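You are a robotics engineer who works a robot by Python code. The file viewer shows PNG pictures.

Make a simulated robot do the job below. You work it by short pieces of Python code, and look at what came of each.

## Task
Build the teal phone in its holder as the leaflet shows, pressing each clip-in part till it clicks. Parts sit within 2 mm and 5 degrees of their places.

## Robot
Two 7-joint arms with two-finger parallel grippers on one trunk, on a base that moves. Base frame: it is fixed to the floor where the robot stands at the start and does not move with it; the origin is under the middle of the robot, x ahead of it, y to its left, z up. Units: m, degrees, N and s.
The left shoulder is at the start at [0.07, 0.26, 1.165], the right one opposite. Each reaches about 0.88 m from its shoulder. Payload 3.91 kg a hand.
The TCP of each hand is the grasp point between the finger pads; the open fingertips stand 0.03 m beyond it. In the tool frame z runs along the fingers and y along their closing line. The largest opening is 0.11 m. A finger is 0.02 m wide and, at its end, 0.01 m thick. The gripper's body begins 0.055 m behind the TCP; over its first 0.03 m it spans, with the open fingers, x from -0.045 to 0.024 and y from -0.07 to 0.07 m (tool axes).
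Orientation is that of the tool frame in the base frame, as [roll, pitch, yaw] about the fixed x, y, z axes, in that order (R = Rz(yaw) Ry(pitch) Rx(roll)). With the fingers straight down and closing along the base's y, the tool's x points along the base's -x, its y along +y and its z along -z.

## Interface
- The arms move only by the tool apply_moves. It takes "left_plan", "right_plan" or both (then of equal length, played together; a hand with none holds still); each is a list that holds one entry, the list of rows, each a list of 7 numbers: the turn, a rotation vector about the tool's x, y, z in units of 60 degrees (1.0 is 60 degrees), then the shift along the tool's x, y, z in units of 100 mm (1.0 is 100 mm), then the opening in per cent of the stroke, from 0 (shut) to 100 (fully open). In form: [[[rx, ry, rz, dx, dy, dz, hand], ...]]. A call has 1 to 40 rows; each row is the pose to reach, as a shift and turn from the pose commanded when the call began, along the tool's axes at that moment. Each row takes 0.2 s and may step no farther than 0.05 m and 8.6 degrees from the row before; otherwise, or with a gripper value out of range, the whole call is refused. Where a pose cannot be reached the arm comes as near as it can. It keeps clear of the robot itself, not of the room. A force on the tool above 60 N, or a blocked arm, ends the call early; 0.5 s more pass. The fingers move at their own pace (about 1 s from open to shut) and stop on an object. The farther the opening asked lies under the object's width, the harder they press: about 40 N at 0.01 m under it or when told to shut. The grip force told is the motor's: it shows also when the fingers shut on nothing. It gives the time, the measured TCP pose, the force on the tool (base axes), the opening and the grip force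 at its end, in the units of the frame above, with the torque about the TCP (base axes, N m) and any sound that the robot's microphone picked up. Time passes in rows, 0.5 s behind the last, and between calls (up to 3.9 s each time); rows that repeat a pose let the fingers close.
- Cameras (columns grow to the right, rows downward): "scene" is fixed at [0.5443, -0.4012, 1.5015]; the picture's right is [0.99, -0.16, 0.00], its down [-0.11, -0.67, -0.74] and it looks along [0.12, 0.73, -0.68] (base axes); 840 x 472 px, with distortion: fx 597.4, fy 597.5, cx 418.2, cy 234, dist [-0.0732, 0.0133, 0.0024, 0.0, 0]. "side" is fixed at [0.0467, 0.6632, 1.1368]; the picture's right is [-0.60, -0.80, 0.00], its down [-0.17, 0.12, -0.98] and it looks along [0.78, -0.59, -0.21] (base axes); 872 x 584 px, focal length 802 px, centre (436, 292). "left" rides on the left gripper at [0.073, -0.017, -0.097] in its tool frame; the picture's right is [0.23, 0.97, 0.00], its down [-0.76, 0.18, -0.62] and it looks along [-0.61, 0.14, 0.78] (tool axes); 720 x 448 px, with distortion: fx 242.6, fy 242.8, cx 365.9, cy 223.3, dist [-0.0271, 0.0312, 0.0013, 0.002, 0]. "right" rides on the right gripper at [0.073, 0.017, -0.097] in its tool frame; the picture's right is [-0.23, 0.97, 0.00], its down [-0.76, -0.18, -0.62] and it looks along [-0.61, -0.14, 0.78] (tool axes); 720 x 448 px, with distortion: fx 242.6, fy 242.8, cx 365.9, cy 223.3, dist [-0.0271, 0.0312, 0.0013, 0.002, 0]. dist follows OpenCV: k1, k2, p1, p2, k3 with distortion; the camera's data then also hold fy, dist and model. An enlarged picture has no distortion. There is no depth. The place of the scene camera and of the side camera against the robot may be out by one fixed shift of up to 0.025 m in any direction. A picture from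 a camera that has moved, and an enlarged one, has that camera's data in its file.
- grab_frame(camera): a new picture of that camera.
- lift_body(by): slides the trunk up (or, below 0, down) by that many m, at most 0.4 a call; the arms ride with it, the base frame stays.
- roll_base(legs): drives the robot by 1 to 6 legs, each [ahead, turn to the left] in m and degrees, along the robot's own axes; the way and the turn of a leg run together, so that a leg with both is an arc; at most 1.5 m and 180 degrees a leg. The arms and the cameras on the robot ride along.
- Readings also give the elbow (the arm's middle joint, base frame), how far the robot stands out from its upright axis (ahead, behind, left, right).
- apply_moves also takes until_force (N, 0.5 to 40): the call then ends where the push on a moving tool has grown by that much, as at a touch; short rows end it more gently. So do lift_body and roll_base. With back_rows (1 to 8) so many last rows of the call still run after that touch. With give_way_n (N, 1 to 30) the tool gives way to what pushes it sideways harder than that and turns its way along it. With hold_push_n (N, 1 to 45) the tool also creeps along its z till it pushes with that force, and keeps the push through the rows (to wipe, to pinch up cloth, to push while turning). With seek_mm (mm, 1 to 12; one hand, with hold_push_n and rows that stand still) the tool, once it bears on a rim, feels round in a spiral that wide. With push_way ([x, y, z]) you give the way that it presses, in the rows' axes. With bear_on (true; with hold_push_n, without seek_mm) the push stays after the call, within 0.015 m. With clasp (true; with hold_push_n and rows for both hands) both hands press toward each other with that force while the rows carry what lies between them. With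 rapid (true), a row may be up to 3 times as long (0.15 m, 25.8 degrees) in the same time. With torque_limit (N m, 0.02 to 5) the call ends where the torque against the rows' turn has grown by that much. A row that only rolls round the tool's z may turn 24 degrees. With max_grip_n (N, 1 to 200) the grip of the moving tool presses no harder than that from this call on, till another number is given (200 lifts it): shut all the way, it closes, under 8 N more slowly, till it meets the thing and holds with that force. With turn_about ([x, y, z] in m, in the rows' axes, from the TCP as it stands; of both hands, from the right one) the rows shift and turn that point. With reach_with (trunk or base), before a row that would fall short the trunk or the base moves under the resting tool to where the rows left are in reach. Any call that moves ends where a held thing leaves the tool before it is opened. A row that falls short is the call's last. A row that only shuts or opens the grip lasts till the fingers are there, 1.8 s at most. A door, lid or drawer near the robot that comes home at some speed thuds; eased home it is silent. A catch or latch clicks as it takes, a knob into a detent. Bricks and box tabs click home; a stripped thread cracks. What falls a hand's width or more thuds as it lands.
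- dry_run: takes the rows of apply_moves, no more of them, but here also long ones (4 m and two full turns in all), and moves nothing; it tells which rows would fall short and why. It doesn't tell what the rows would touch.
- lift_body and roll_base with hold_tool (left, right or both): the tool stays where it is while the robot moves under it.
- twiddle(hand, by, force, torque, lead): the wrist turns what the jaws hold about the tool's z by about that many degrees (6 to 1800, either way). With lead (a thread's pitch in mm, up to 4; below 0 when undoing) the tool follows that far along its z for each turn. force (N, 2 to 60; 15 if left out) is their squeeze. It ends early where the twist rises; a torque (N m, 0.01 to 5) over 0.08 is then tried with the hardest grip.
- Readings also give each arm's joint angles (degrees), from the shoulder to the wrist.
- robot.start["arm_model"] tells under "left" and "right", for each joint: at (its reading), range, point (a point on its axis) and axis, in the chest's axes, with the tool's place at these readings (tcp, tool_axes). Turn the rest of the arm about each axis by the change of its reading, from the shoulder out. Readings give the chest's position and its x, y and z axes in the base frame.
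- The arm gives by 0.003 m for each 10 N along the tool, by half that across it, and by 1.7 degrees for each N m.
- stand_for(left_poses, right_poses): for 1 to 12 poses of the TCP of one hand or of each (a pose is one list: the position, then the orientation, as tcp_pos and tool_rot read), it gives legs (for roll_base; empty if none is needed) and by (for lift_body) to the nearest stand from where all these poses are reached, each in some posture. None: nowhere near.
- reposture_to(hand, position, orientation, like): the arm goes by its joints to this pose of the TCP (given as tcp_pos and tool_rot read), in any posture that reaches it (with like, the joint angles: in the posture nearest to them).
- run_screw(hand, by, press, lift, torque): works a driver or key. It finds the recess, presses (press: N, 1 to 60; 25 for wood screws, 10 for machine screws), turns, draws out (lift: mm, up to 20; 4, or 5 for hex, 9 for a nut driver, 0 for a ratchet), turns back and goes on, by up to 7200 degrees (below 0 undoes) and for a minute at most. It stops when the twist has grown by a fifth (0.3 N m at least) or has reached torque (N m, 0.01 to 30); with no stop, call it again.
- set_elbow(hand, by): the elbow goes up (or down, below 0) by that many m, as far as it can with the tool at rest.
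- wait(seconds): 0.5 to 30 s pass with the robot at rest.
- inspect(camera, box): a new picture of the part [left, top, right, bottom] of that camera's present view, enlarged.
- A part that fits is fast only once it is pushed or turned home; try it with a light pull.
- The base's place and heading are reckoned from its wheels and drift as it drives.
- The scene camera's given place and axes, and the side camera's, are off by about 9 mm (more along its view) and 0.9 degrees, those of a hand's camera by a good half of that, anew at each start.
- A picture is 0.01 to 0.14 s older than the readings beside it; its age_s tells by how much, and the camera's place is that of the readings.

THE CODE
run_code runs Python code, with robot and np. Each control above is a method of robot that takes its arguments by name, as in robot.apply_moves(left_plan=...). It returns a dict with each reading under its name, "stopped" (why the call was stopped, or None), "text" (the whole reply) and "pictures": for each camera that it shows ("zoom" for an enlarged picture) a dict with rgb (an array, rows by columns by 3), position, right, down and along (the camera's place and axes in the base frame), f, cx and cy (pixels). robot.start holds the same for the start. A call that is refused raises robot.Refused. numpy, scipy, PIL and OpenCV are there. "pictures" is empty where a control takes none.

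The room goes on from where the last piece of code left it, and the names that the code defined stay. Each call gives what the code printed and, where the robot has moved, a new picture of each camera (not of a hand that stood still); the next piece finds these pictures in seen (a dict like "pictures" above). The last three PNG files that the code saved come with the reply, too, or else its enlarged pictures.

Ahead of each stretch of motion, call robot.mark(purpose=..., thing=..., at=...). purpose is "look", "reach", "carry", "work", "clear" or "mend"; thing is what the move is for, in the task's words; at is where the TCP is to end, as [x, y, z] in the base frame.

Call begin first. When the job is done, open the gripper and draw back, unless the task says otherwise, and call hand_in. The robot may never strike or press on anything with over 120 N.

Request:
begin()

```text
The code runs in /workdir/runs/start0.
t: 0.0
left_tcp_pos: [0.5044, 0.3963, 1.0532]
left_tool_rot: [179.9, 0.0, 179.9]
left_ft_force: [0.3, 0.1, 0.1]
left_moment: [-0.01, 0.0, -0.03]
left_gripper_width: 0.1099
left_grasp_force: 0.0
left_joint angles: [128.4, 47.0, -121.5, 100.8, -83.6, 24.3, 138.0]
left_elbow: [0.2953, 0.5184, 1.3215]
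right_tcp_pos: [0.5212, -0.0789, 1.1466]
right_tool_rot: [-179.9, 0.0, -180.0]
right_ft_force: [0.4, 0.7, 0.4]
right_moment: [0.02, 0.01, 0.0]
right_gripper_width: 0.1099
right_grasp_force: 0.0
right_joint angles: [147.9, -2.5, -143.9, 93.2, -29.8, 55.1, -172.5]
right_elbow: [0.289, -0.2245, 1.4711]
trunk travel left (down, up): [-0.675, 0.265]
robot x, y, heading: [-0.0006, 0.0005, -0.2]
stands out: [0.568, 0.284, 0.601, 0.325]
chest position: [-0.0, 0.0006, 1.1652]
chest axes: [[1.0, 0.0, -0.0002], [0.0, 1.0, -0.0002], [0.0002, 0.0002, 1.0]]
at 0 s; pictures: scene, right, left, side
```

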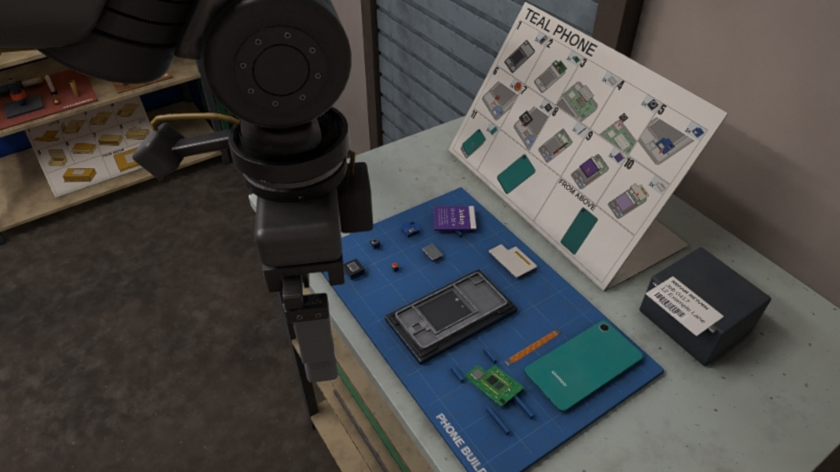

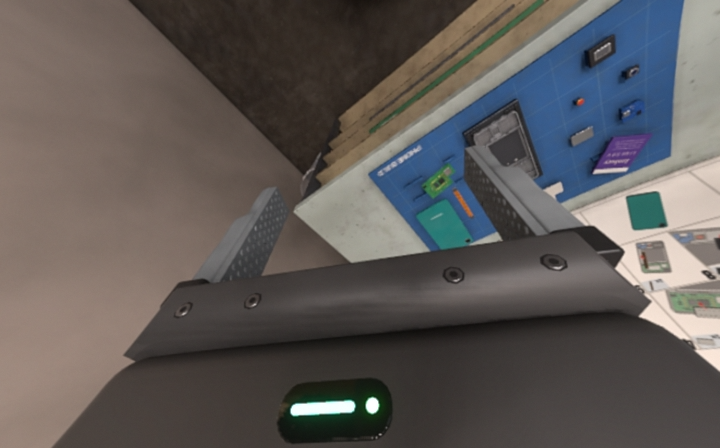

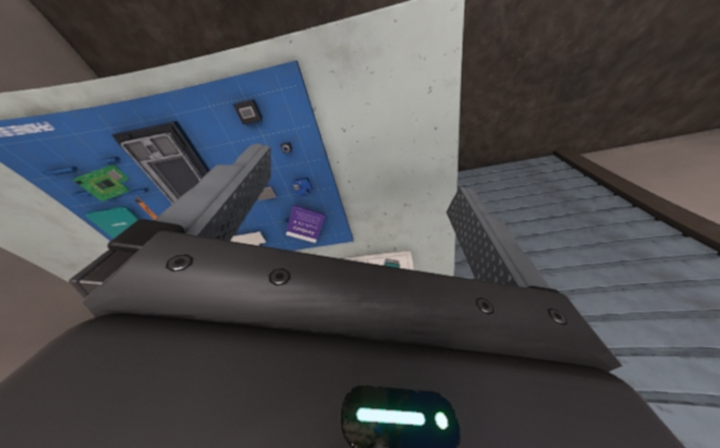

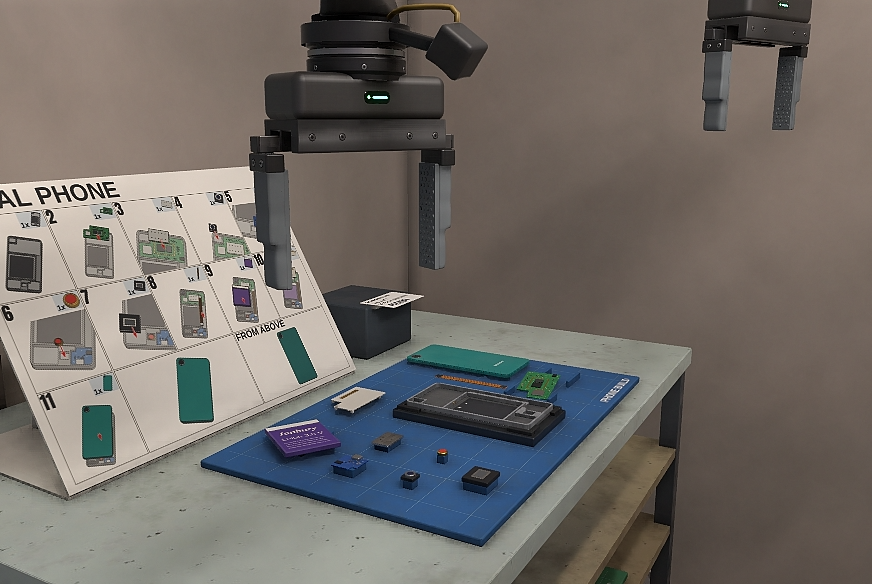

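```python
import numpy as np, cv2
from PIL import Image
print(robot.start.keys())
for k,v in robot.start['pictures'].items():
    print(k,{a:(b if a!='rgb' else b.shape) for a,b in v.items()})
print(robot.start['arm_model'])
def zoom(cam,box,name=None):
    r=robot.inspect(camera=cam,box=box)
    p=r['pictures']['zoom']
    if name: Image.fromarray(p['rgb']).save(name)
    return p
z=zoom('scene',[440,0,740,300],'a.png')
print({a:(b if a!='rgb' else b.shape) for a,b in z.items()})
z=zoom('side',[0,160,360,500],'b.png')
print({a:(b if a!='rgb' else b.shape) for a,b in z.items()})
```

```text
dict_keys(['stopped', 'text', 't', 'left_tcp_pos', 'left_tool_rot', 'left_ft_force', 'left_moment', 'left_gripper_width', 'left_grasp_force', 'left_joint angles', 'left_elbow', 'right_tcp_pos', 'right_tool_rot', 'right_ft_force', 'right_moment', 'right_gripper_width', 'right_grasp_force', 'right_joint angles', 'right_elbow', 'trunk travel left (down, up)', 'robot x, y, heading', 'stands out', 'chest position', 'chest axes', 'pictures', 'arm_model'])
scene {'position': array([ 0.5443, -0.4012,  1.5015]), 'right': array([ 0.9864, -0.1643,  0.    ]), 'down': array([-0.1114, -0.6686, -0.7352]), 'along': array([ 0.1208,  0.7252, -0.6778]), 'f': 597.4, 'cx': 418.2, 'cy': 234.0, 'fy': 597.5, 'dist': array([-0.0732,  0.0133,  0.0024,  0.    ,  0.    ]), 'model': 'radial', 'age_s': 0.049, 'rgb': (472, 840, 3)}
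right {'position': array([ 0.4487, -0.0617,  1.2438]), 'right': array([ 0.2278,  0.9737, -0.0018]), 'down': array([ 0.7618, -0.1771,  0.6231]), 'along': array([ 0.6064, -0.1432, -0.7822]), 'f': 242.6, 'cx': 365.9, 'cy': 223.3, 'fy': 242.8, 'dist': array([-0.0271,  0.0312,  0.0013,  0.002 ,  0.    ]), 'model': 'radial', 'age_s': 0.021, 'rgb': (448, 720, 3)}
left {'position': array([0.4287, 0.3787, 1.1497]), 'right': array([-0.2274,  0.9738, -0.0013]), 'down': array([0.7614, 0.1787, 0.6231]), 'along': array([ 0.607 ,  0.1407, -0.7821]), 'f': 242.6, 'cx': 365.9, 'cy': 223.3, 'fy': 242.8, 'dist': array([-0.0271,  0.0312,  0.0013,  0.002 ,  0.    ]), 'model': 'radial', 'age_s': 0.047, 'rgb': (448, 720, 3)}
side {'position': array([0.0467, 0.6632, 1.1368]), 'right': array([-0.5998, -0.8001,  0.    ]), 'down': array([-0.1664,  0.1247, -0.9781]), 'along': array([ 0.7827, -0.5867, -0.2079]), 'f': 802.3, 'cx': 436.0, 'cy': 292.0, 'age_s': 0.049, 'rgb': (584, 872, 3)}
{'left': {'at': [128.39, 47.05, -121.48, 100.82, -83.65, 24.31, 138.0], 'range': [[-66.0, 170.0], [-23.0, 147.0], [-147.0, 147.0], [2.0, 144.0], [-84.0, 84.0], [-115.0, 115.0], [-172.0, 172.0]], 'point': [[0.0698, 0.1876, 0.0001], [0.0698, 0.26, 0.0001], [0.1304, 0.343, 0.0482], [0.2971, 0.5189, 0.1597], [0.4803, 0.3734, 0.149], [0.504, 0.3948, 0.0784], [0.504, 0.3948, 0.0234]], 'axis': [[0.0, -1.0, -0.0002], [-0.6211, -0.0001, 0.7837], [-0.534, -0.7318, -0.4234], [0.2302, 0.356, -0.9057], [-0.6773, -0.6097, -0.4118], [-0.669, 0.7432, -0.0001], [-0.0002, -0.0001, 1.0]], 'slides': [False, False, False, False, False, False, False], 'tcp': [0.504, 0.3948, -0.1116], 'tool_axes': [[-1.0, 0.0001, -0.0002], [0.0001, 1.0, 0.0001], [0.0002, 0.0001, -1.0]]}, 'right': {'at': [147.87, -2.48, -143.87, 93.16, -29.79, 55.07, -172.46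], 'range': [[-66.0, 170.0], [-23.0, 147.0], [-147.0, 147.0], [2.0, 144.0], [-84.0, 84.0], [-115.0, 115.0], [-172.0, 172.0]], 'point': [[0.0698, -0.188, 0.0001], [0.0698, -0.2603, 0.0], [0.1301, -0.2555, 0.0961], [0.2916, -0.2258, 0.3062], [0.4578, -0.0875, 0.2163], [0.5208, -0.0791, 0.172], [0.5208, -0.0792, 0.117]], 'axis': [[0.0, -1.0, -0.0002], [0.8469, 0.0001, -0.5317], [0.5312, 0.0431, 0.8461], [-0.5179, 0.8069, 0.2841], [0.5674, 0.0755, 0.82], [-0.1314, 0.9913, -0.0003], [0.0002, -0.0003, -1.0]], 'slides': [False, False, False, False, False, False, False], 'tcp': [0.5208, -0.0792, -0.018], 'tool_axes': [[-1.0, -0.0002, -0.0002], [-0.0002, 1.0, -0.0003], [0.0002, -0.0003, -1.0]]}}
{'position': array([ 0.5443, -0.4012,  1.5015]), 'right': array([ 0.9864, -0.1643,  0.    ]), 'down': array([-0.1114, -0.6686, -0.7352]), 'along': array([ 0.1208,  0.7252, -0.6778]), 'f': 914.9, 'cx': 156.0, 'cy': 371.8, 'age_s': 0.049, 'rgb': (475, 840, 3)}
{'position': array([0.0467, 0.6632, 1.1368]), 'right': array([-0.5998, -0.8001,  0.    ]), 'down': array([-0.1664,  0.1247, -0.9781]), 'along': array([ 0.7827, -0.5867, -0.2079]), 'f': 1378.0, 'cx': 748.9, 'cy': 226.7, 'age_s': 0.049, 'rgb': (584, 872, 3)}
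at 0 s; pictures: a.png, b.png
```

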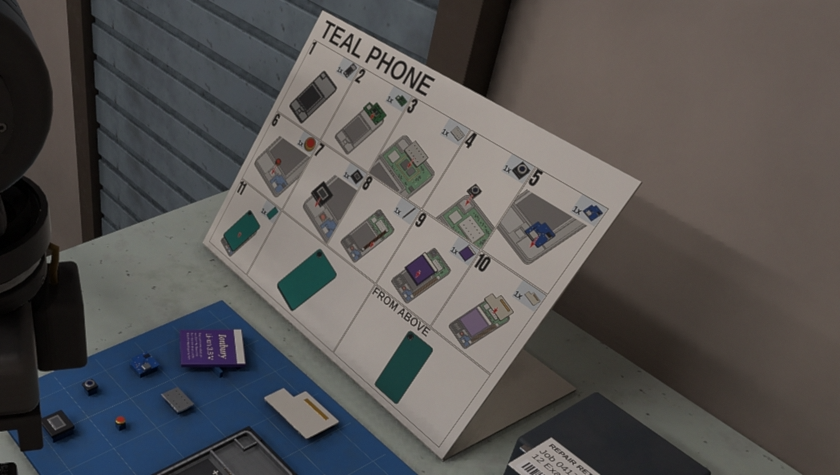

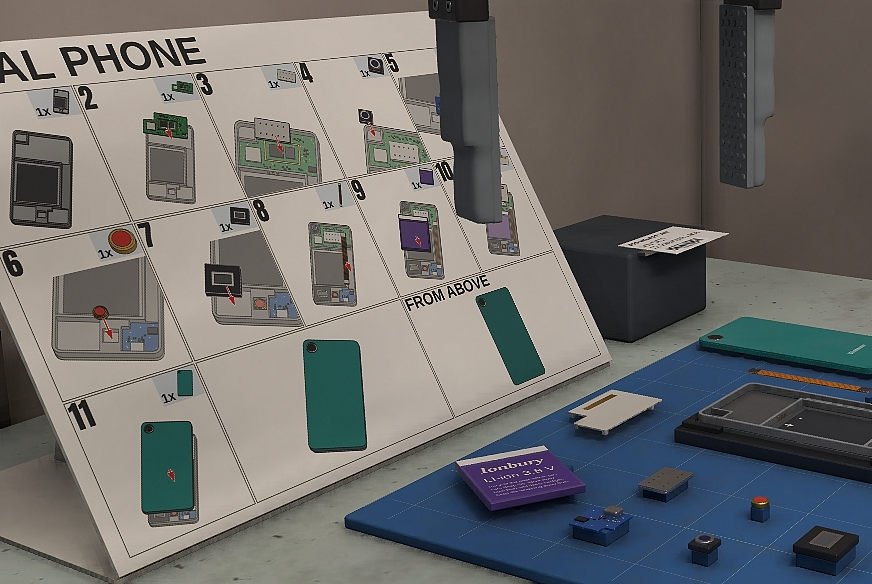

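```python
def zs(cam,boxes,name,cols=2,scale=1):
    ims=[zoom(cam,b)['rgb'] for b in boxes]
    h,w=ims[0].shape[:2]
    rows=(len(ims)+cols-1)//cols
    out=np.zeros((rows*h,cols*w,3),np.uint8)
    for i,im in enumerate(ims):
        out[(i//cols)*h:(i//cols)*h+im.shape[0],(i%cols)*w:(i%cols)*w+im.shape[1]]=im[:h,:w]
    Image.fromarray(out).save(name)
zs('side',[[0,200,130,287],[115,190,245,277],[0,290,140,384],[110,265,245,355]],'a.png')
zs('side',[[205,245,335,332],[40,370,190,470],[155,320,340,440],[175,185,305,272]],'b.png')
zs('scene',[[480,20,600,95],[550,60,670,150],[615,90,735,180],[560,140,690,230]],'c.png')
```

```text
at 0 s; pictures: a.png, b.png, c.png
```

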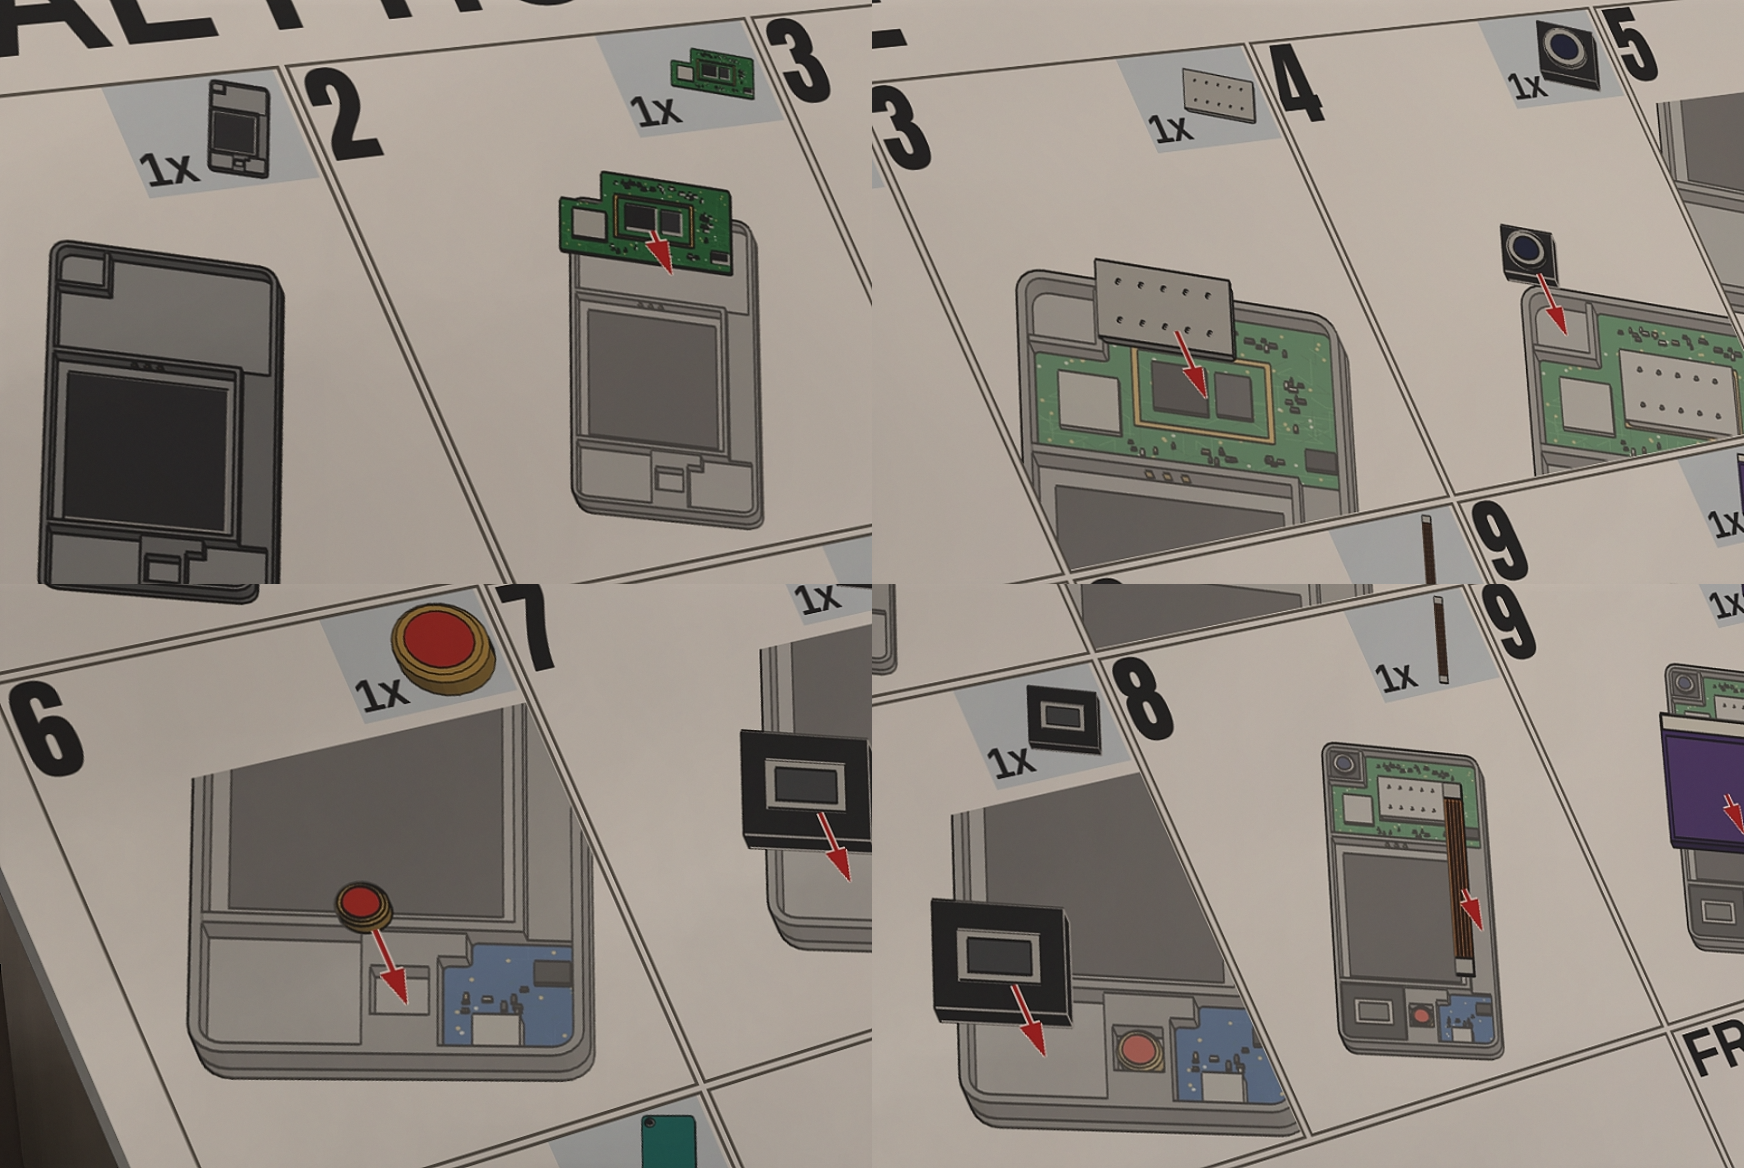

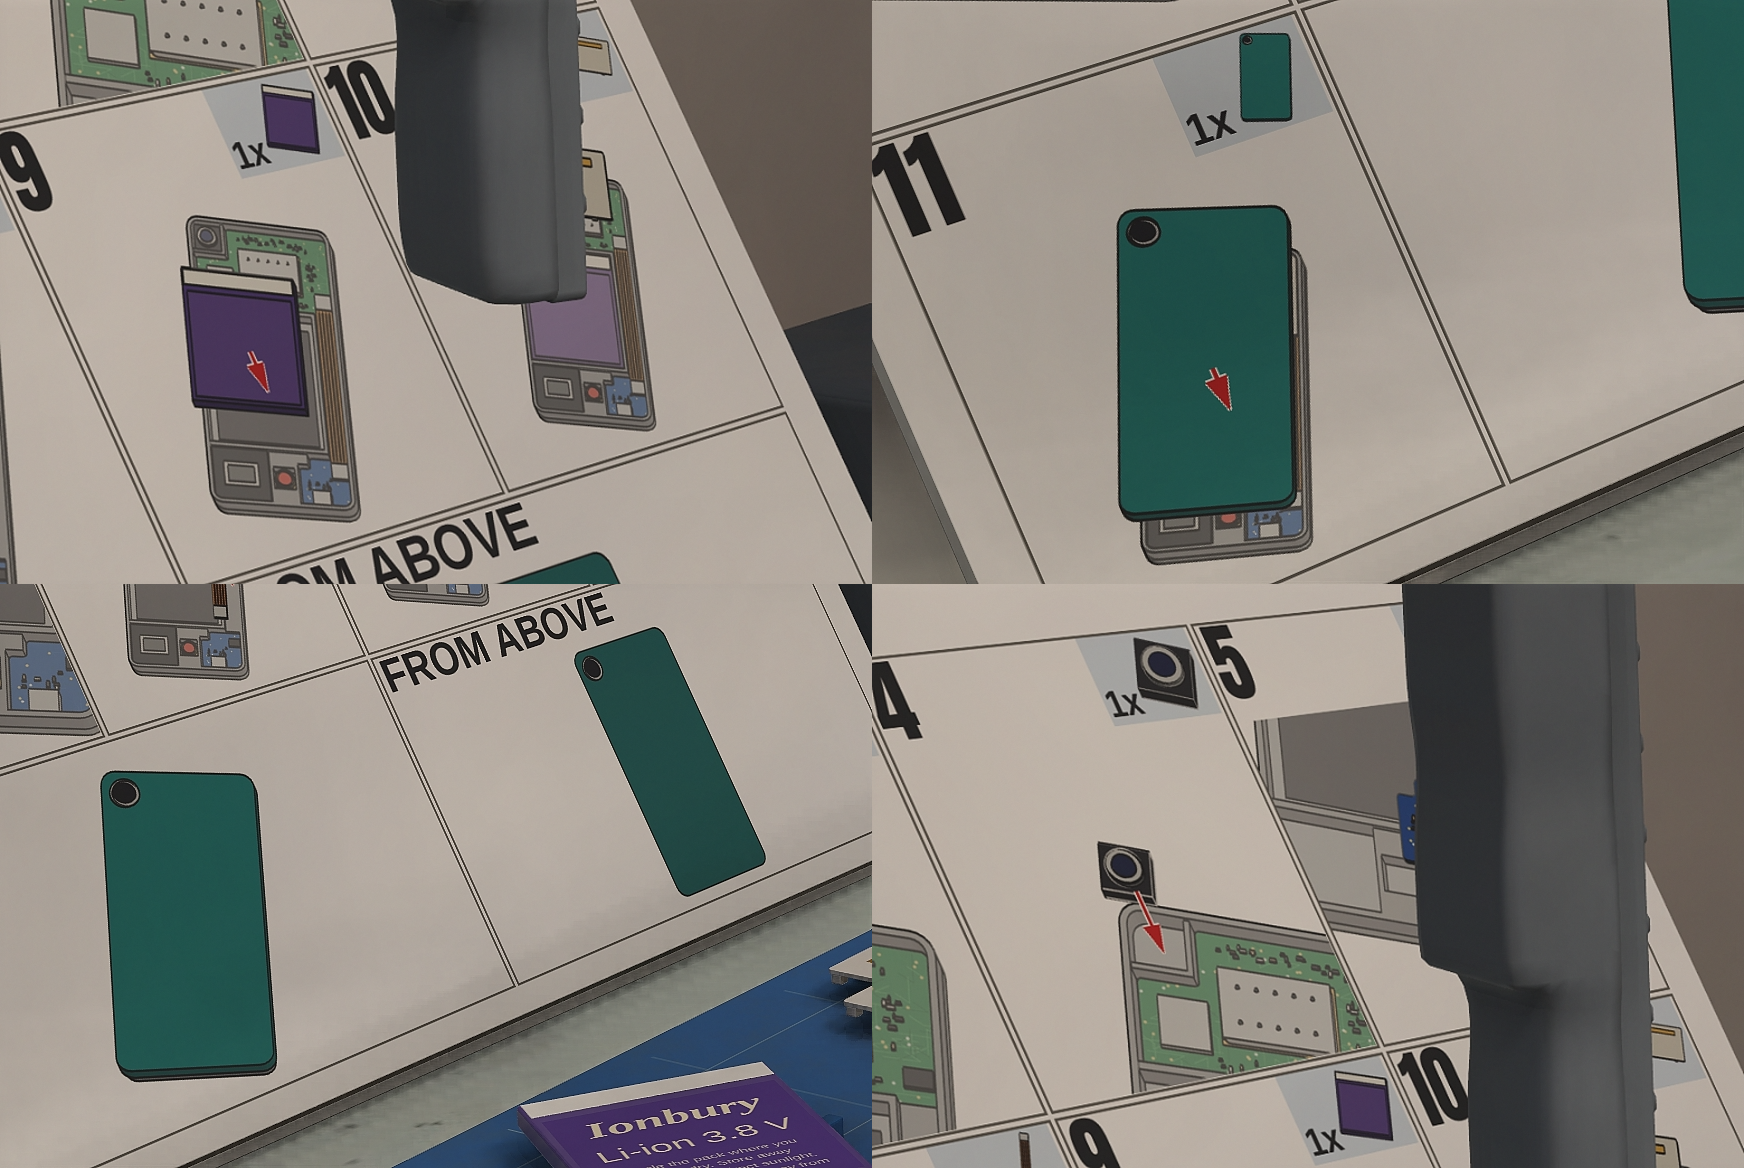

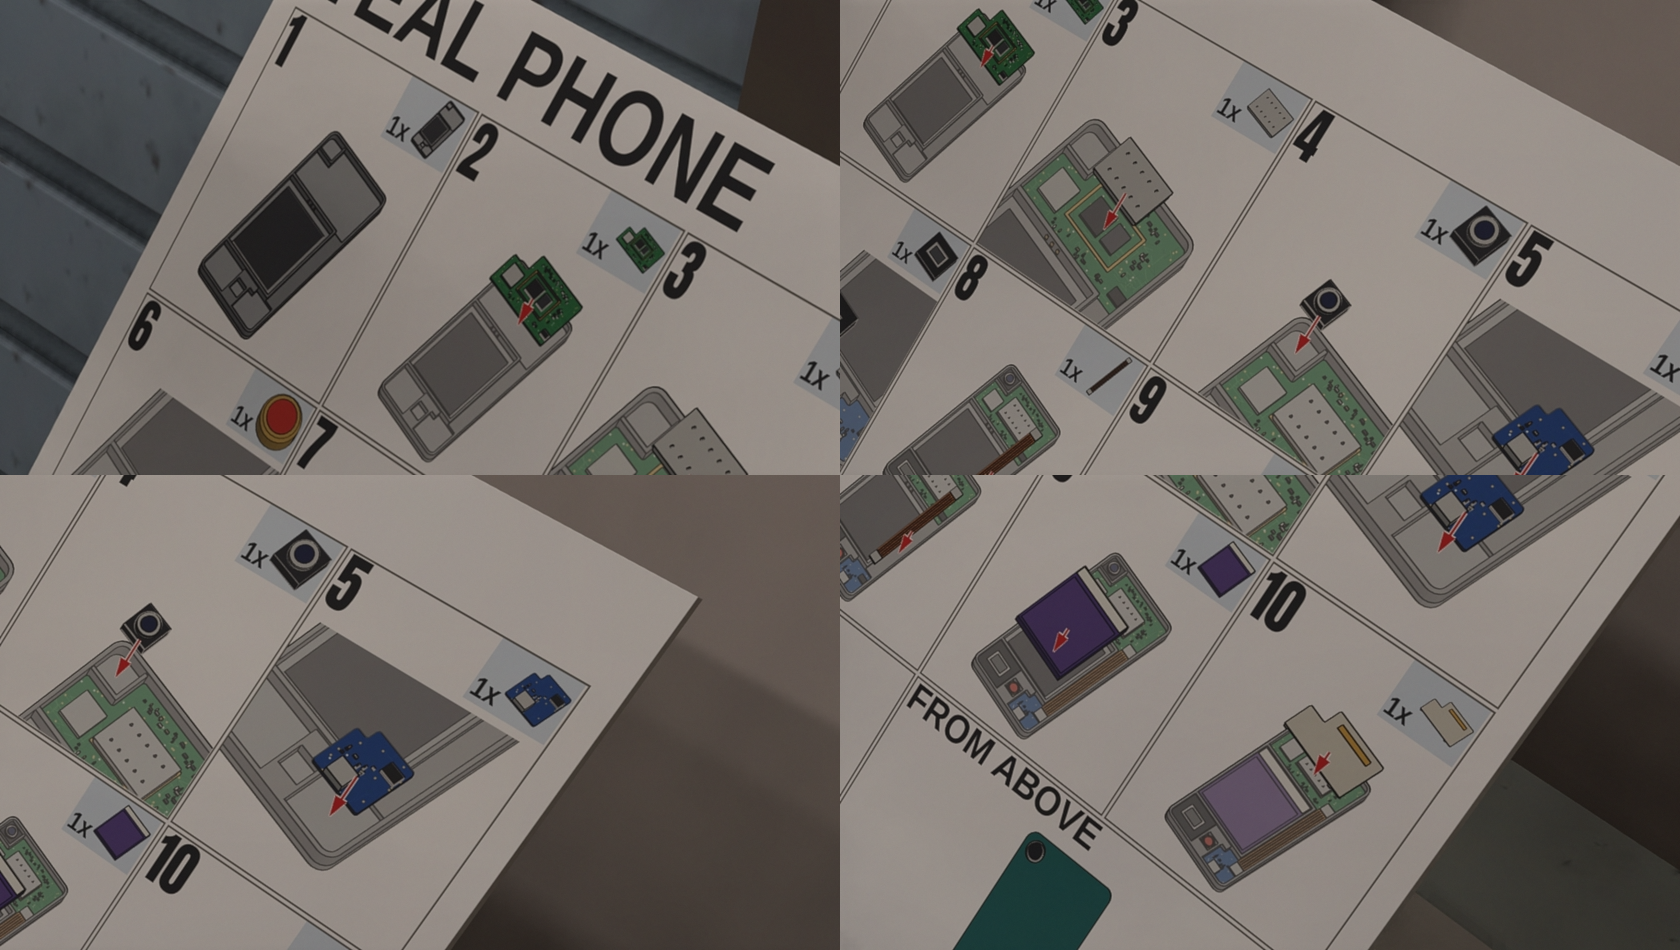

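```python
zs('scene',[[335,195,475,274],[420,200,560,279],[380,265,530,365],[440,320,580,440]],'a.png')
zs('side',[[255,390,400,487],[370,420,515,517],[385,365,575,455],[410,330,590,420]],'b.png')
zs('side',[[315,370,405,430],[490,355,600,420],[430,360,520,410],[320,420,420,490]],'c.png')
```

```text
at 0 s; pictures: a.png, b.png, c.png
```

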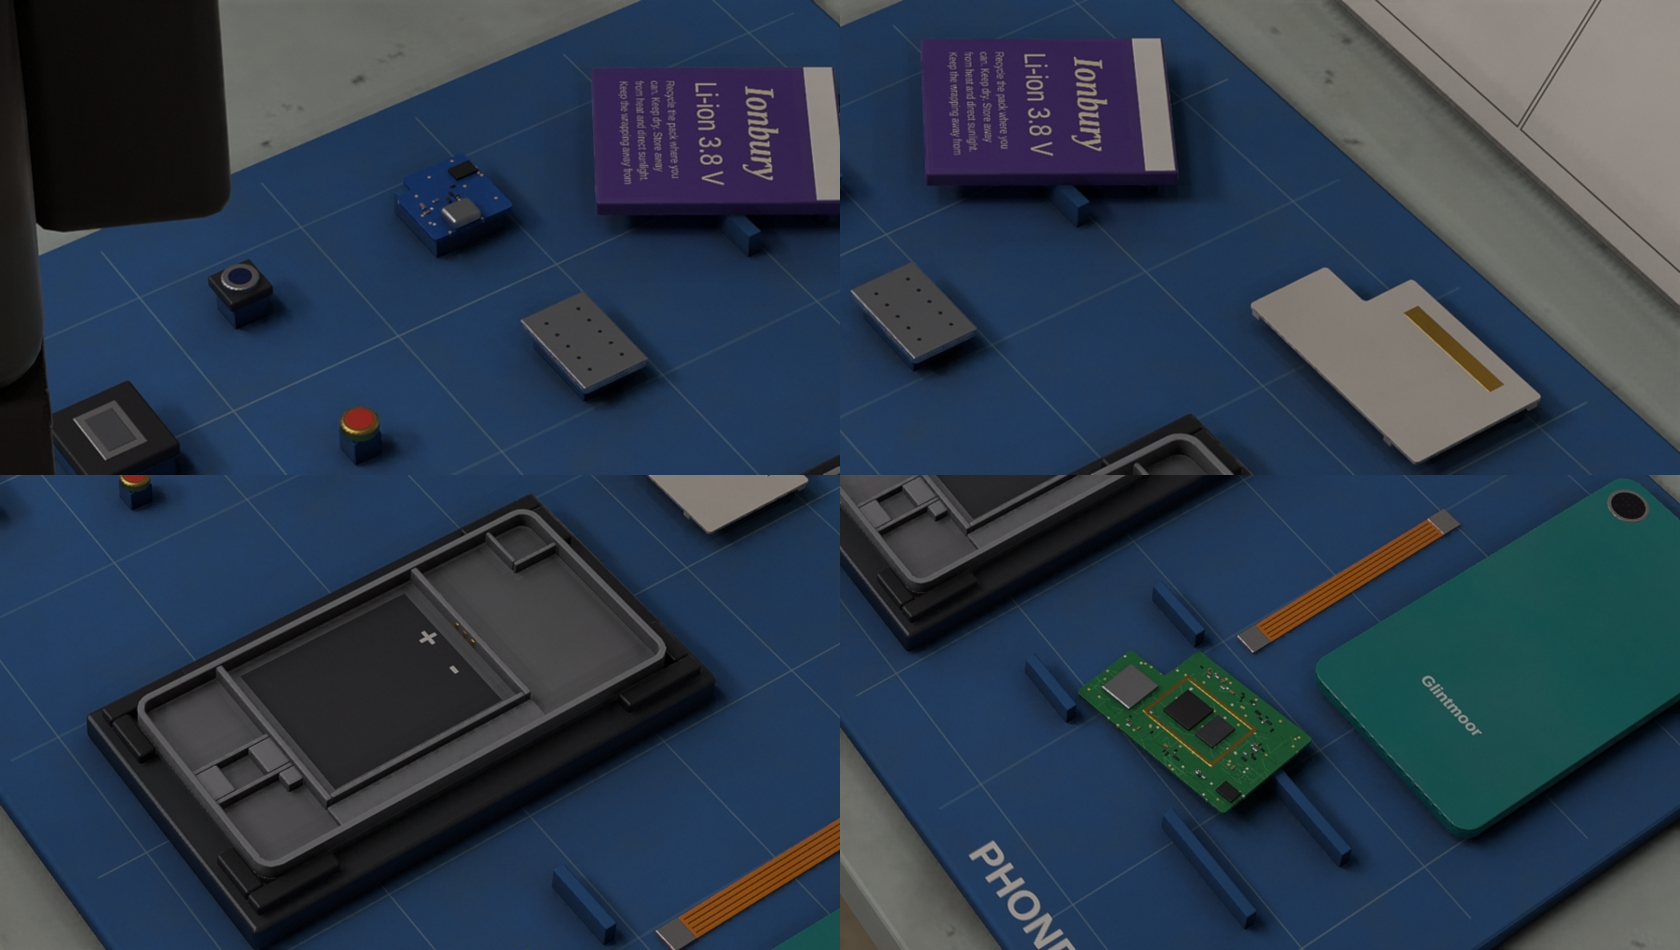

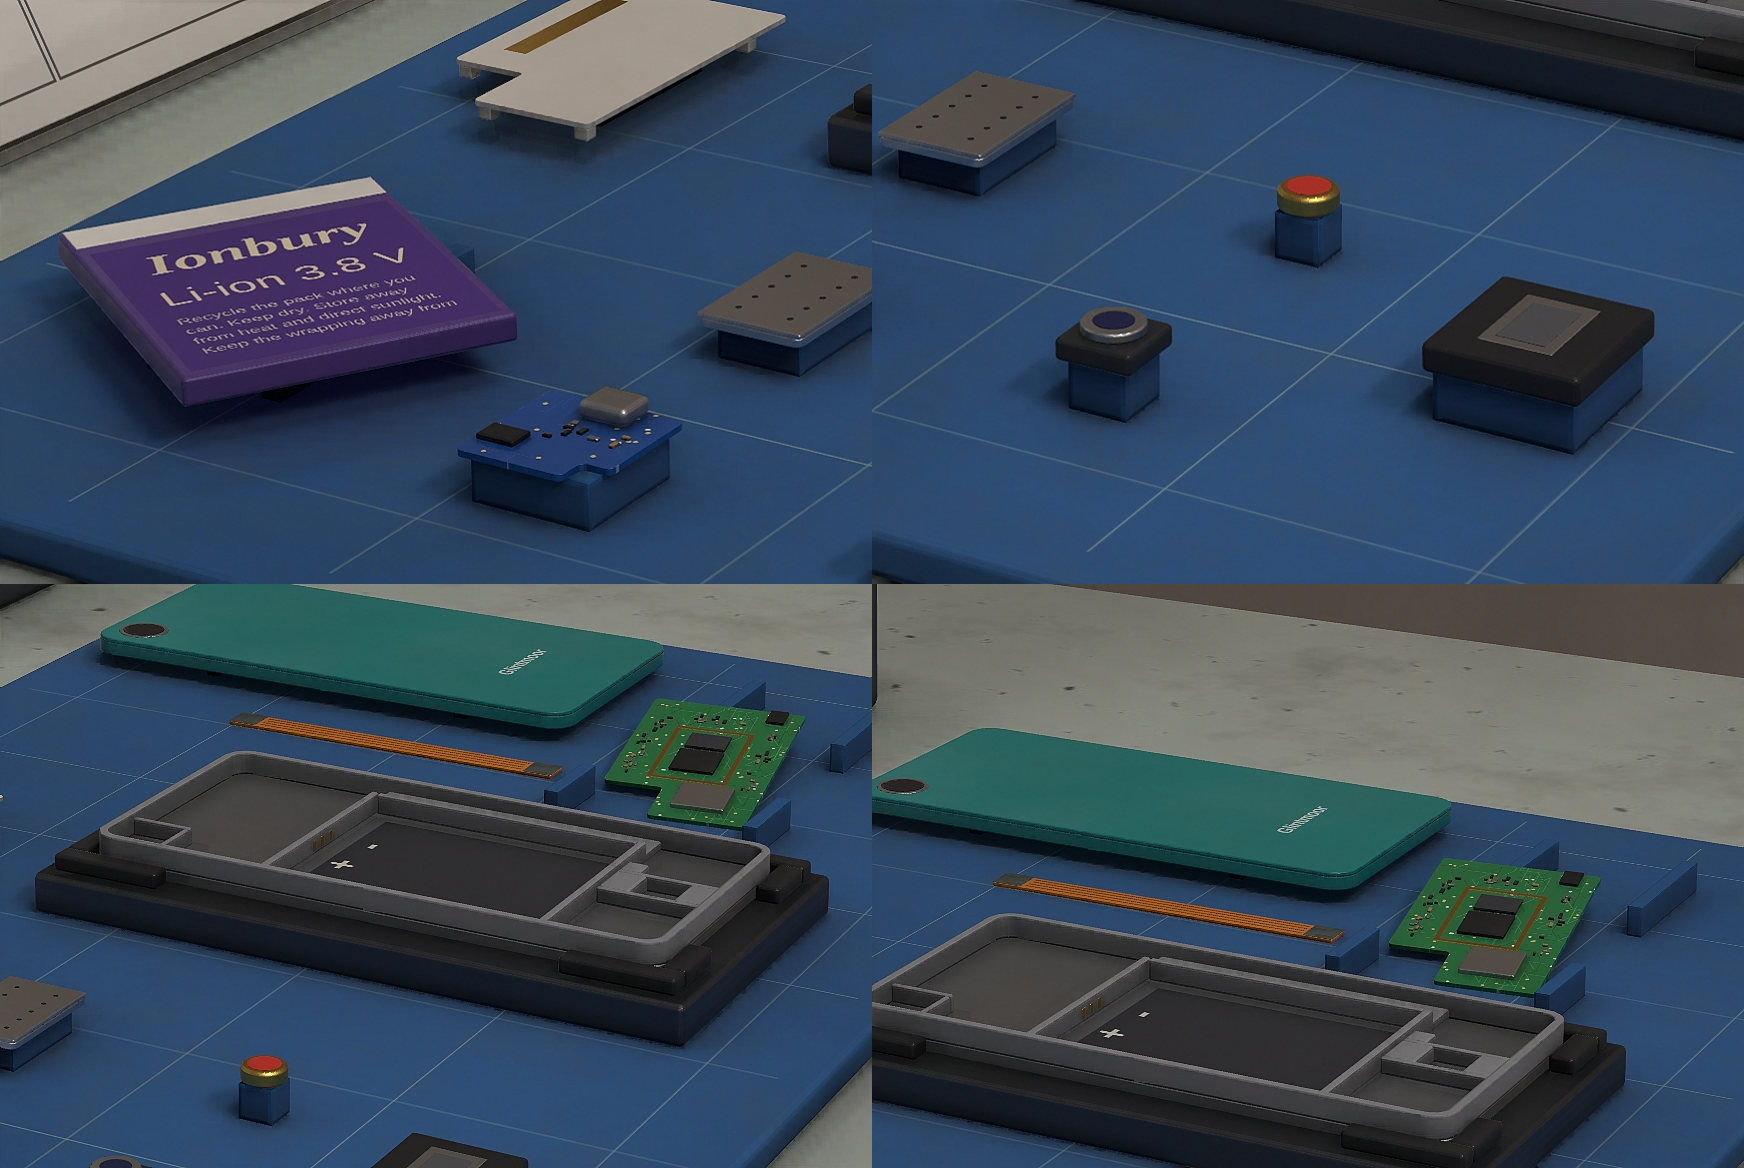

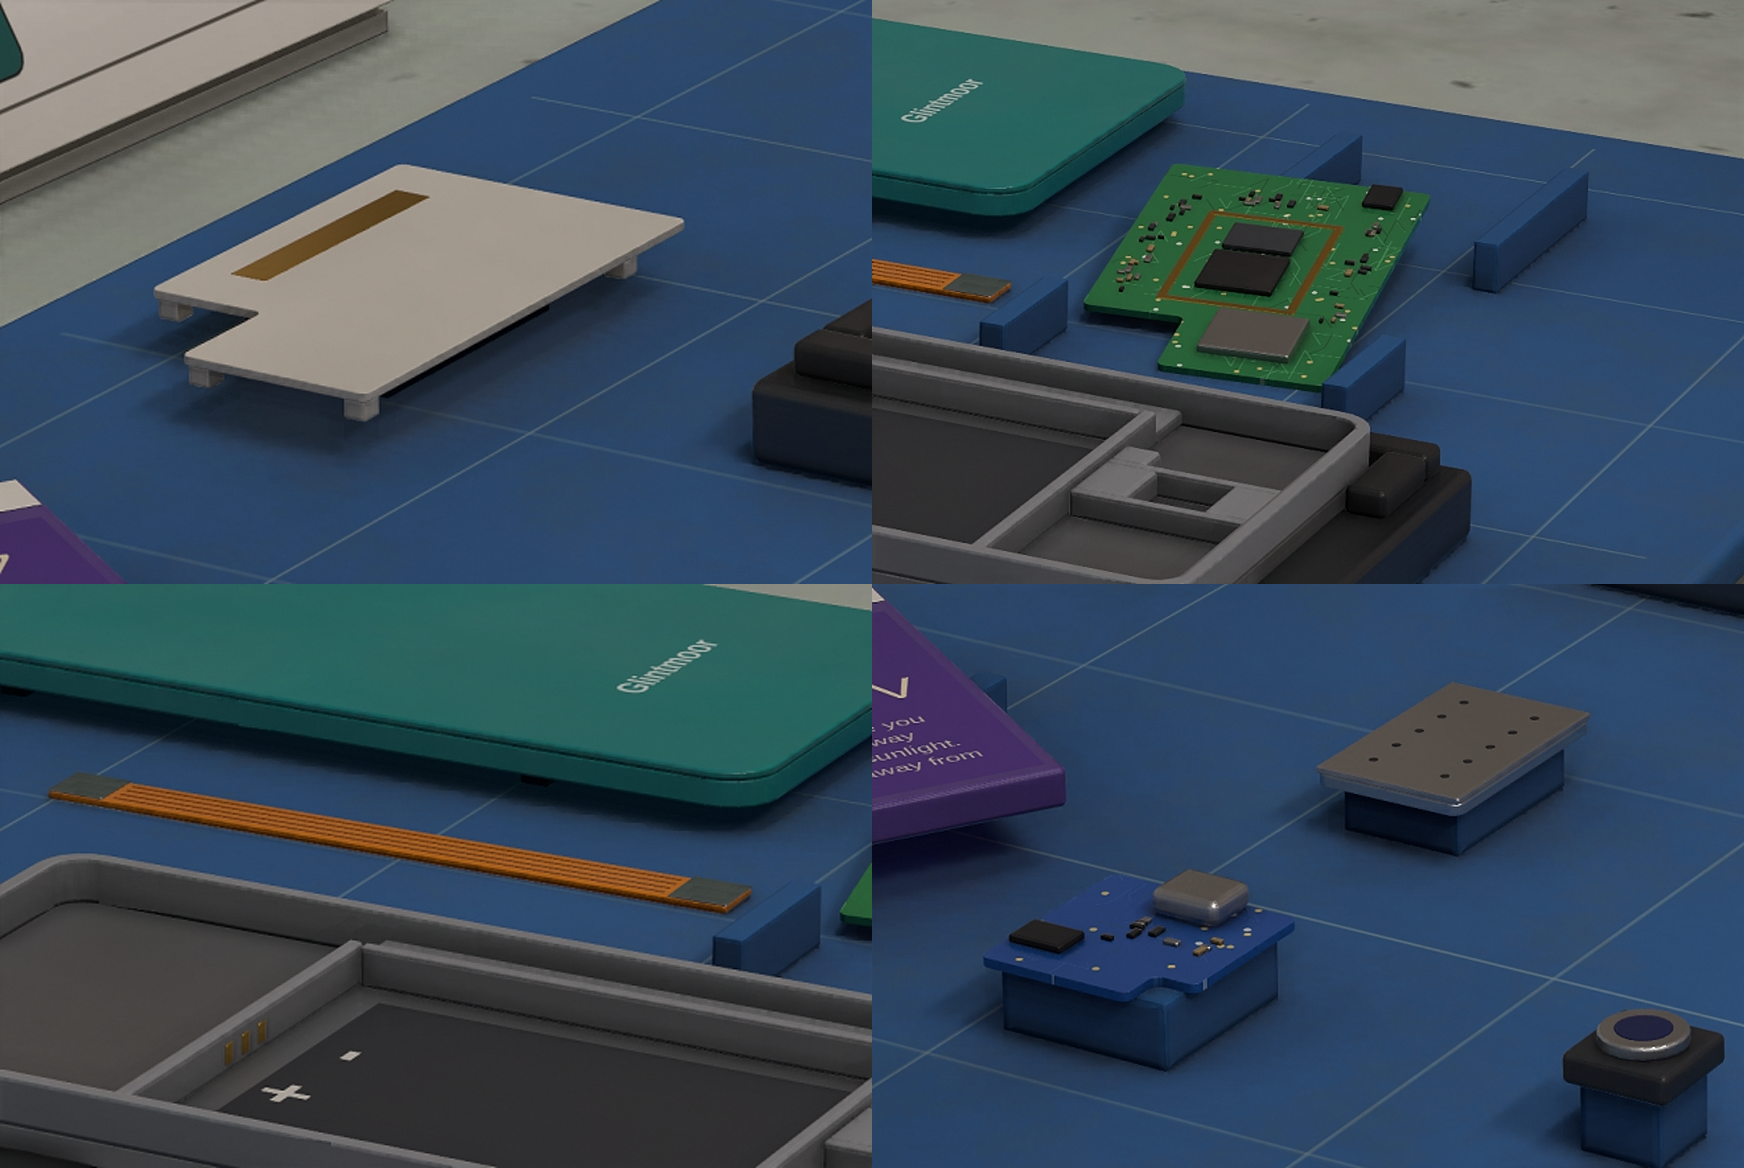

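```python
from scipy.spatial.transform import Rotation as Rot
from scipy.optimize import least_squares
import pickle, time
def camR(p):
    M=np.stack([p['right'],p['down'],p['along']],1).astype(float)
    U,S,Vt=np.linalg.svd(M); return U@Vt
def undist(p,uv):
    uv=np.array(uv,float).reshape(-1,1,2)
    K=np.array([[p['f'],0,p['cx']],[0,p.get('fy',p['f']),p['cy']],[0,0,1]])
    d=np.array(p.get('dist',np.zeros(5)),float)
    return cv2.undistortPointsIter(uv,K,d,None,None,(3,100,1e-9)).reshape(-1,2)
def ray(p,uv):
    n=undist(p,uv)[0]; d=camR(p)@np.array([n[0],n[1],1]); return np.array(p['position'],float),d/np.linalg.norm(d)
def tri(rays):
    A=np.zeros((3,3));b=np.zeros(3)
    for o,d in rays:
        P=np.eye(3)-np.outer(d,d);A+=P;b+=P@o
    x=np.linalg.solve(A,b)
    return x,[np.linalg.norm((np.eye(3)-np.outer(d,d))@(x-o)) for o,d in rays]
P0=robot.start['pictures']
for nm,obs in dict(A=[('scene',(462,188)),('side',(201,462)),('left',(353,241)),('right',(671,157))],
                   B=[('side',(484,540)),('left',(297,61))],
                   C=[('side',(639,376)),('right',(369,174))],
                   vib=[('scene',(395,265)),('side',(442,452)),('right',(580,101))],
                   cam=[('scene',(375,242)),('side',(410,474)),('right',(633,72)),('left',(286,148))]).items():
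    print(nm,tri([ray(P0[c],uv) for c,uv in obs]))
t=time.time()
z=zoom('scene',[400,200,540,278]);print({a:(b if a!='rgb' else b.shape) for a,b in z.items()},time.time()-t)
z=zoom('left',[200,80,320,154],'a.png');print({a:(b if a!='rgb' else b.shape) for a,b in z.items()})
z=zoom('right',[400,150,520,224],'b.png');print({a:(b if a!='rgb' else b.shape) for a,b in z.items()})
import os; print(os.cpu_count(), cv2.__version__)
```

```text
A (array([0.75070537, 0.42216501, 0.82023506]), [np.float64(0.015604662943708974), np.float64(0.007147596533565706), np.float64(0.015347766924384814), np.float64(0.001583601894933694)])
B (array([0.46885318, 0.30623202, 0.8283365 ]), [np.float64(0.0037281832560452713), np.float64(0.003728183256045251)])
C (array([ 0.65500512, -0.10525431,  0.82963737]), [np.float64(0.0007328705794586531), np.float64(0.000732870579458503)])
vib (array([0.60974507, 0.23838092, 0.83589568]), [np.float64(0.008049709047220946), np.float64(0.004150120592439144), np.float64(0.003909362426538598)])
cam (array([0.58291215, 0.29610642, 0.83436878]), [np.float64(0.009834774909013059), np.float64(0.005800417744112004), np.float64(0.005091983786682499), np.float64(0.010670927057488587)])
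{'position': array([ 0.5443, -0.4012,  1.5015]), 'right': array([ 0.9864, -0.1643,  0.    ]), 'down': array([-0.1114, -0.6686, -0.7352]), 'along': array([ 0.1208,  0.7252, -0.6778]), 'f': 3571.3, 'cx': 108.9, 'cy': 207.6, 'age_s': 0.049, 'rgb': (475, 840, 3)} 1.194124460220337
{'position': array([0.4287, 0.3787, 1.1497]), 'right': array([-0.2274,  0.9738, -0.0013]), 'down': array([0.7614, 0.1787, 0.6231]), 'along': array([ 0.607 ,  0.1407, -0.7821]), 'f': 1437.1, 'cx': 993.2, 'cy': 859.6, 'age_s': 0.047, 'rgb': (450, 720, 3)}
{'position': array([ 0.4487, -0.0617,  1.2438]), 'right': array([ 0.2278,  0.9737, -0.0018]), 'down': array([ 0.7618, -0.1771,  0.6231]), 'along': array([ 0.6064, -0.1432, -0.7822]), 'f': 1450.2, 'cx': -203.9, 'cy': 443.4, 'age_s': 0.021, 'rgb': (450, 720, 3)}
2 4.12.0
at 0 s; pictures: a.png, b.png
```

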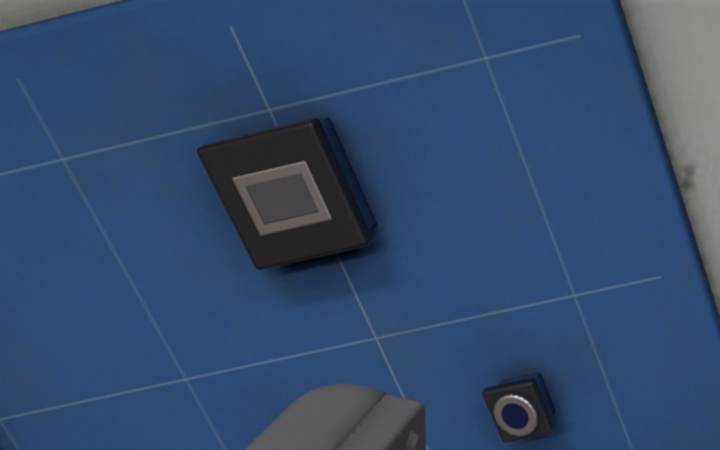

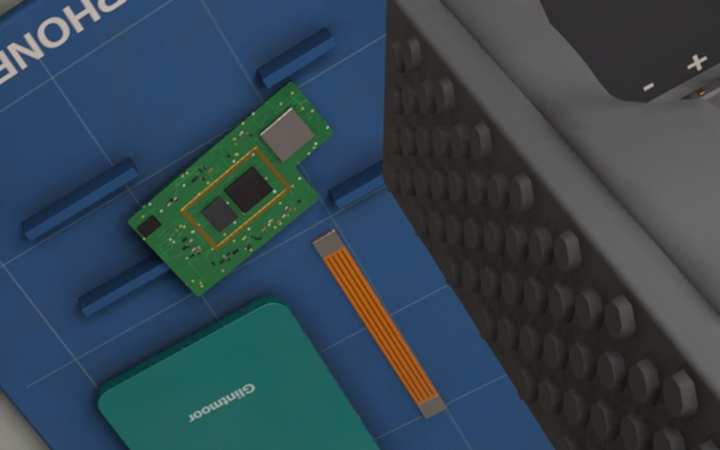

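```python
SZ={'scene':(840,472),'side':(872,584),'left':(720,448),'right':(720,448)}
state={k:v for k,v in robot.start.items() if k not in('pictures','text','arm_model')}
def mosaic(cam,box,k=6.0):
    W,H=SZ[cam]; tw,th=W/k,H/k
    x0,y0,x1,y1=box
    ov=0.9
    nx=max(1,int(np.ceil((x1-x0-tw)/(tw*ov)))+1); ny=max(1,int(np.ceil((y1-y0-th)/(th*ov)))+1)
    xs=np.linspace(x0,x1-tw,nx) if nx>1 else [(x0+x1-tw)/2]
    ys=np.linspace(y0,y1-th,ny) if ny>1 else [(y0+y1-th)/2]
    tiles=[]
    for y in ys:
        for x in xs:
            xx=min(max(x,0),W-tw); yy=min(max(y,0),H-th)
            tiles.append(zoom(cam,[int(round(xx)),int(round(yy)),int(round(xx+tw)),int(round(yy+th))]))
    return dict(cam=cam,tiles=tiles,pos=np.array(tiles[0]['position'],float),R=camR(tiles[0]),state=dict(state))
V={}
t=time.time()
V['scene0']=mosaic('scene',[325,180,670,472]); print(len(V['scene0']['tiles']),time.time()-t)
V['side0']=mosaic('side',[195,335,645,550]); print(len(V['side0']['tiles']),time.time()-t)
V['left0']=mosaic('left',[0,55,360,260]); print(len(V['left0']['tiles']),time.time()-t)
V['right0']=mosaic('right',[365,0,690,255]); print(len(V['right0']['tiles']),time.time()-t)
```

```text
15 14.248634576797485
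12 25.425092935562134
12 34.69832181930542
12 44.00888013839722
at 0 s; pictures: 079_zoom.png, 080_zoom.png, 081_zoom.png
```

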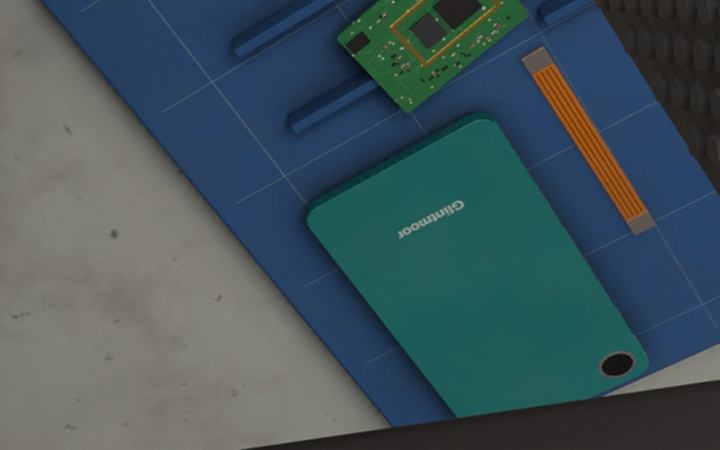

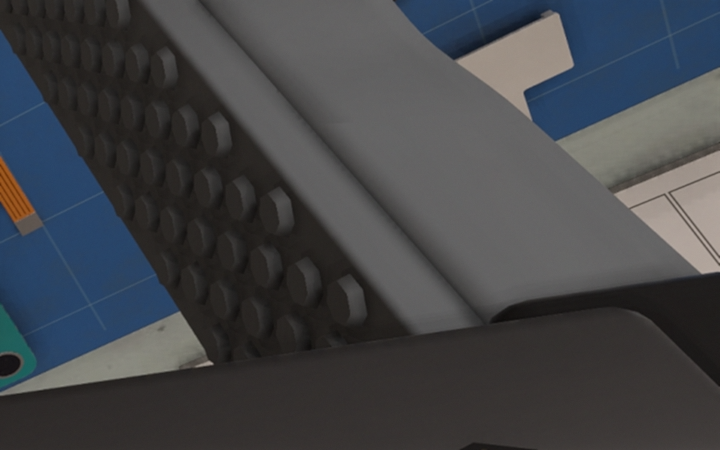

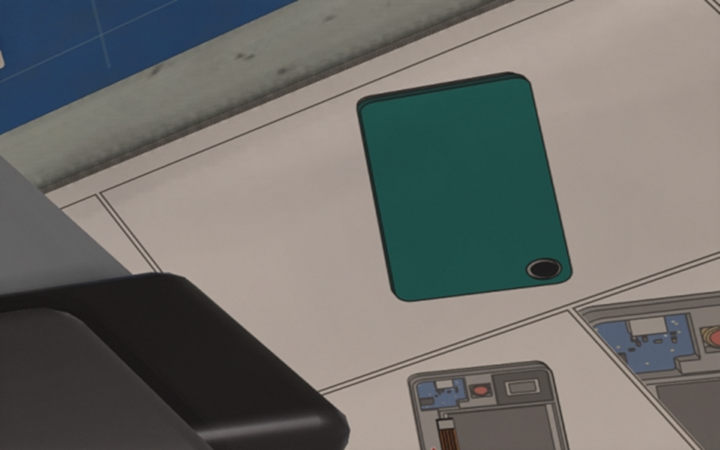

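```python
def sample(view,nx,ny):
    # nx,ny normalised coords arrays
    out=np.zeros(nx.shape+(3,),np.float32); wsum=np.zeros(nx.shape,np.float32)
    for t in view['tiles']:
        u=(nx*t['f']+t['cx']+PIXOFF).astype(np.float32); v=(ny*t['f']+t['cy']+PIXOFF).astype(np.float32)
        h,w=t['rgb'].shape[:2]
        wt=np.clip(np.minimum(np.minimum(u-1,w-2-u),np.minimum(v-1,h-2-v)),0,20).astype(np.float32)
        if wt.max()<=0: continue
        im=cv2.remap(t['rgb'],u,v,cv2.INTER_CUBIC).astype(np.float32)
        out+=im*wt[...,None]; wsum+=wt
    return out/np.maximum(wsum,1e-6)[...,None], wsum>0
PIXOFF=0.0
def Rz(a): return Rot.from_euler('z',a,degrees=True).as_matrix()
def proj(pose,X):
    pos,R=pose
    c=(np.asarray(X,float)-pos)@R
    return c[...,0]/c[...,2],c[...,1]/c[...,2]
def ortho(view,pose,x0,x1,y0,y1,z,res):
    # picture: up = +X, left = +Y   (units mm)
    ys=np.arange(y1,y0,-res); xs=np.arange(x1,x0,-res)
    Y,X=np.meshgrid(ys,xs)
    Z=np.full_like(X,z) if np.isscalar(z) else z[0]+z[1]*X+z[2]*Y
    nx,ny=proj(pose,np.stack([X,Y,Z],-1))
    return sample(view,nx,ny)
def tomat(pos,R,M):
    o,Rm=M
    return Rm.T@(pos-o)*1000, Rm.T@R
M0=(np.array([0.66,0.13,0.828]),Rz(24.3))
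ims=[]
for k in V:
    V[k]['pose']=tomat(V[k]['pos'],V[k]['R'],M0)
    im,m=ortho(V[k],V[k]['pose'],-170,220,-260,280,0,0.6)
    ims.append(np.clip(im*1.5,0,255).astype(np.uint8))
Image.fromarray(np.vstack([np.hstack(ims[:2]),np.hstack(ims[2:])])).save('a.png'); print(ims[0].shape)
```

```text
(650, 900, 3)
at 0 s; pictures: a.png
```

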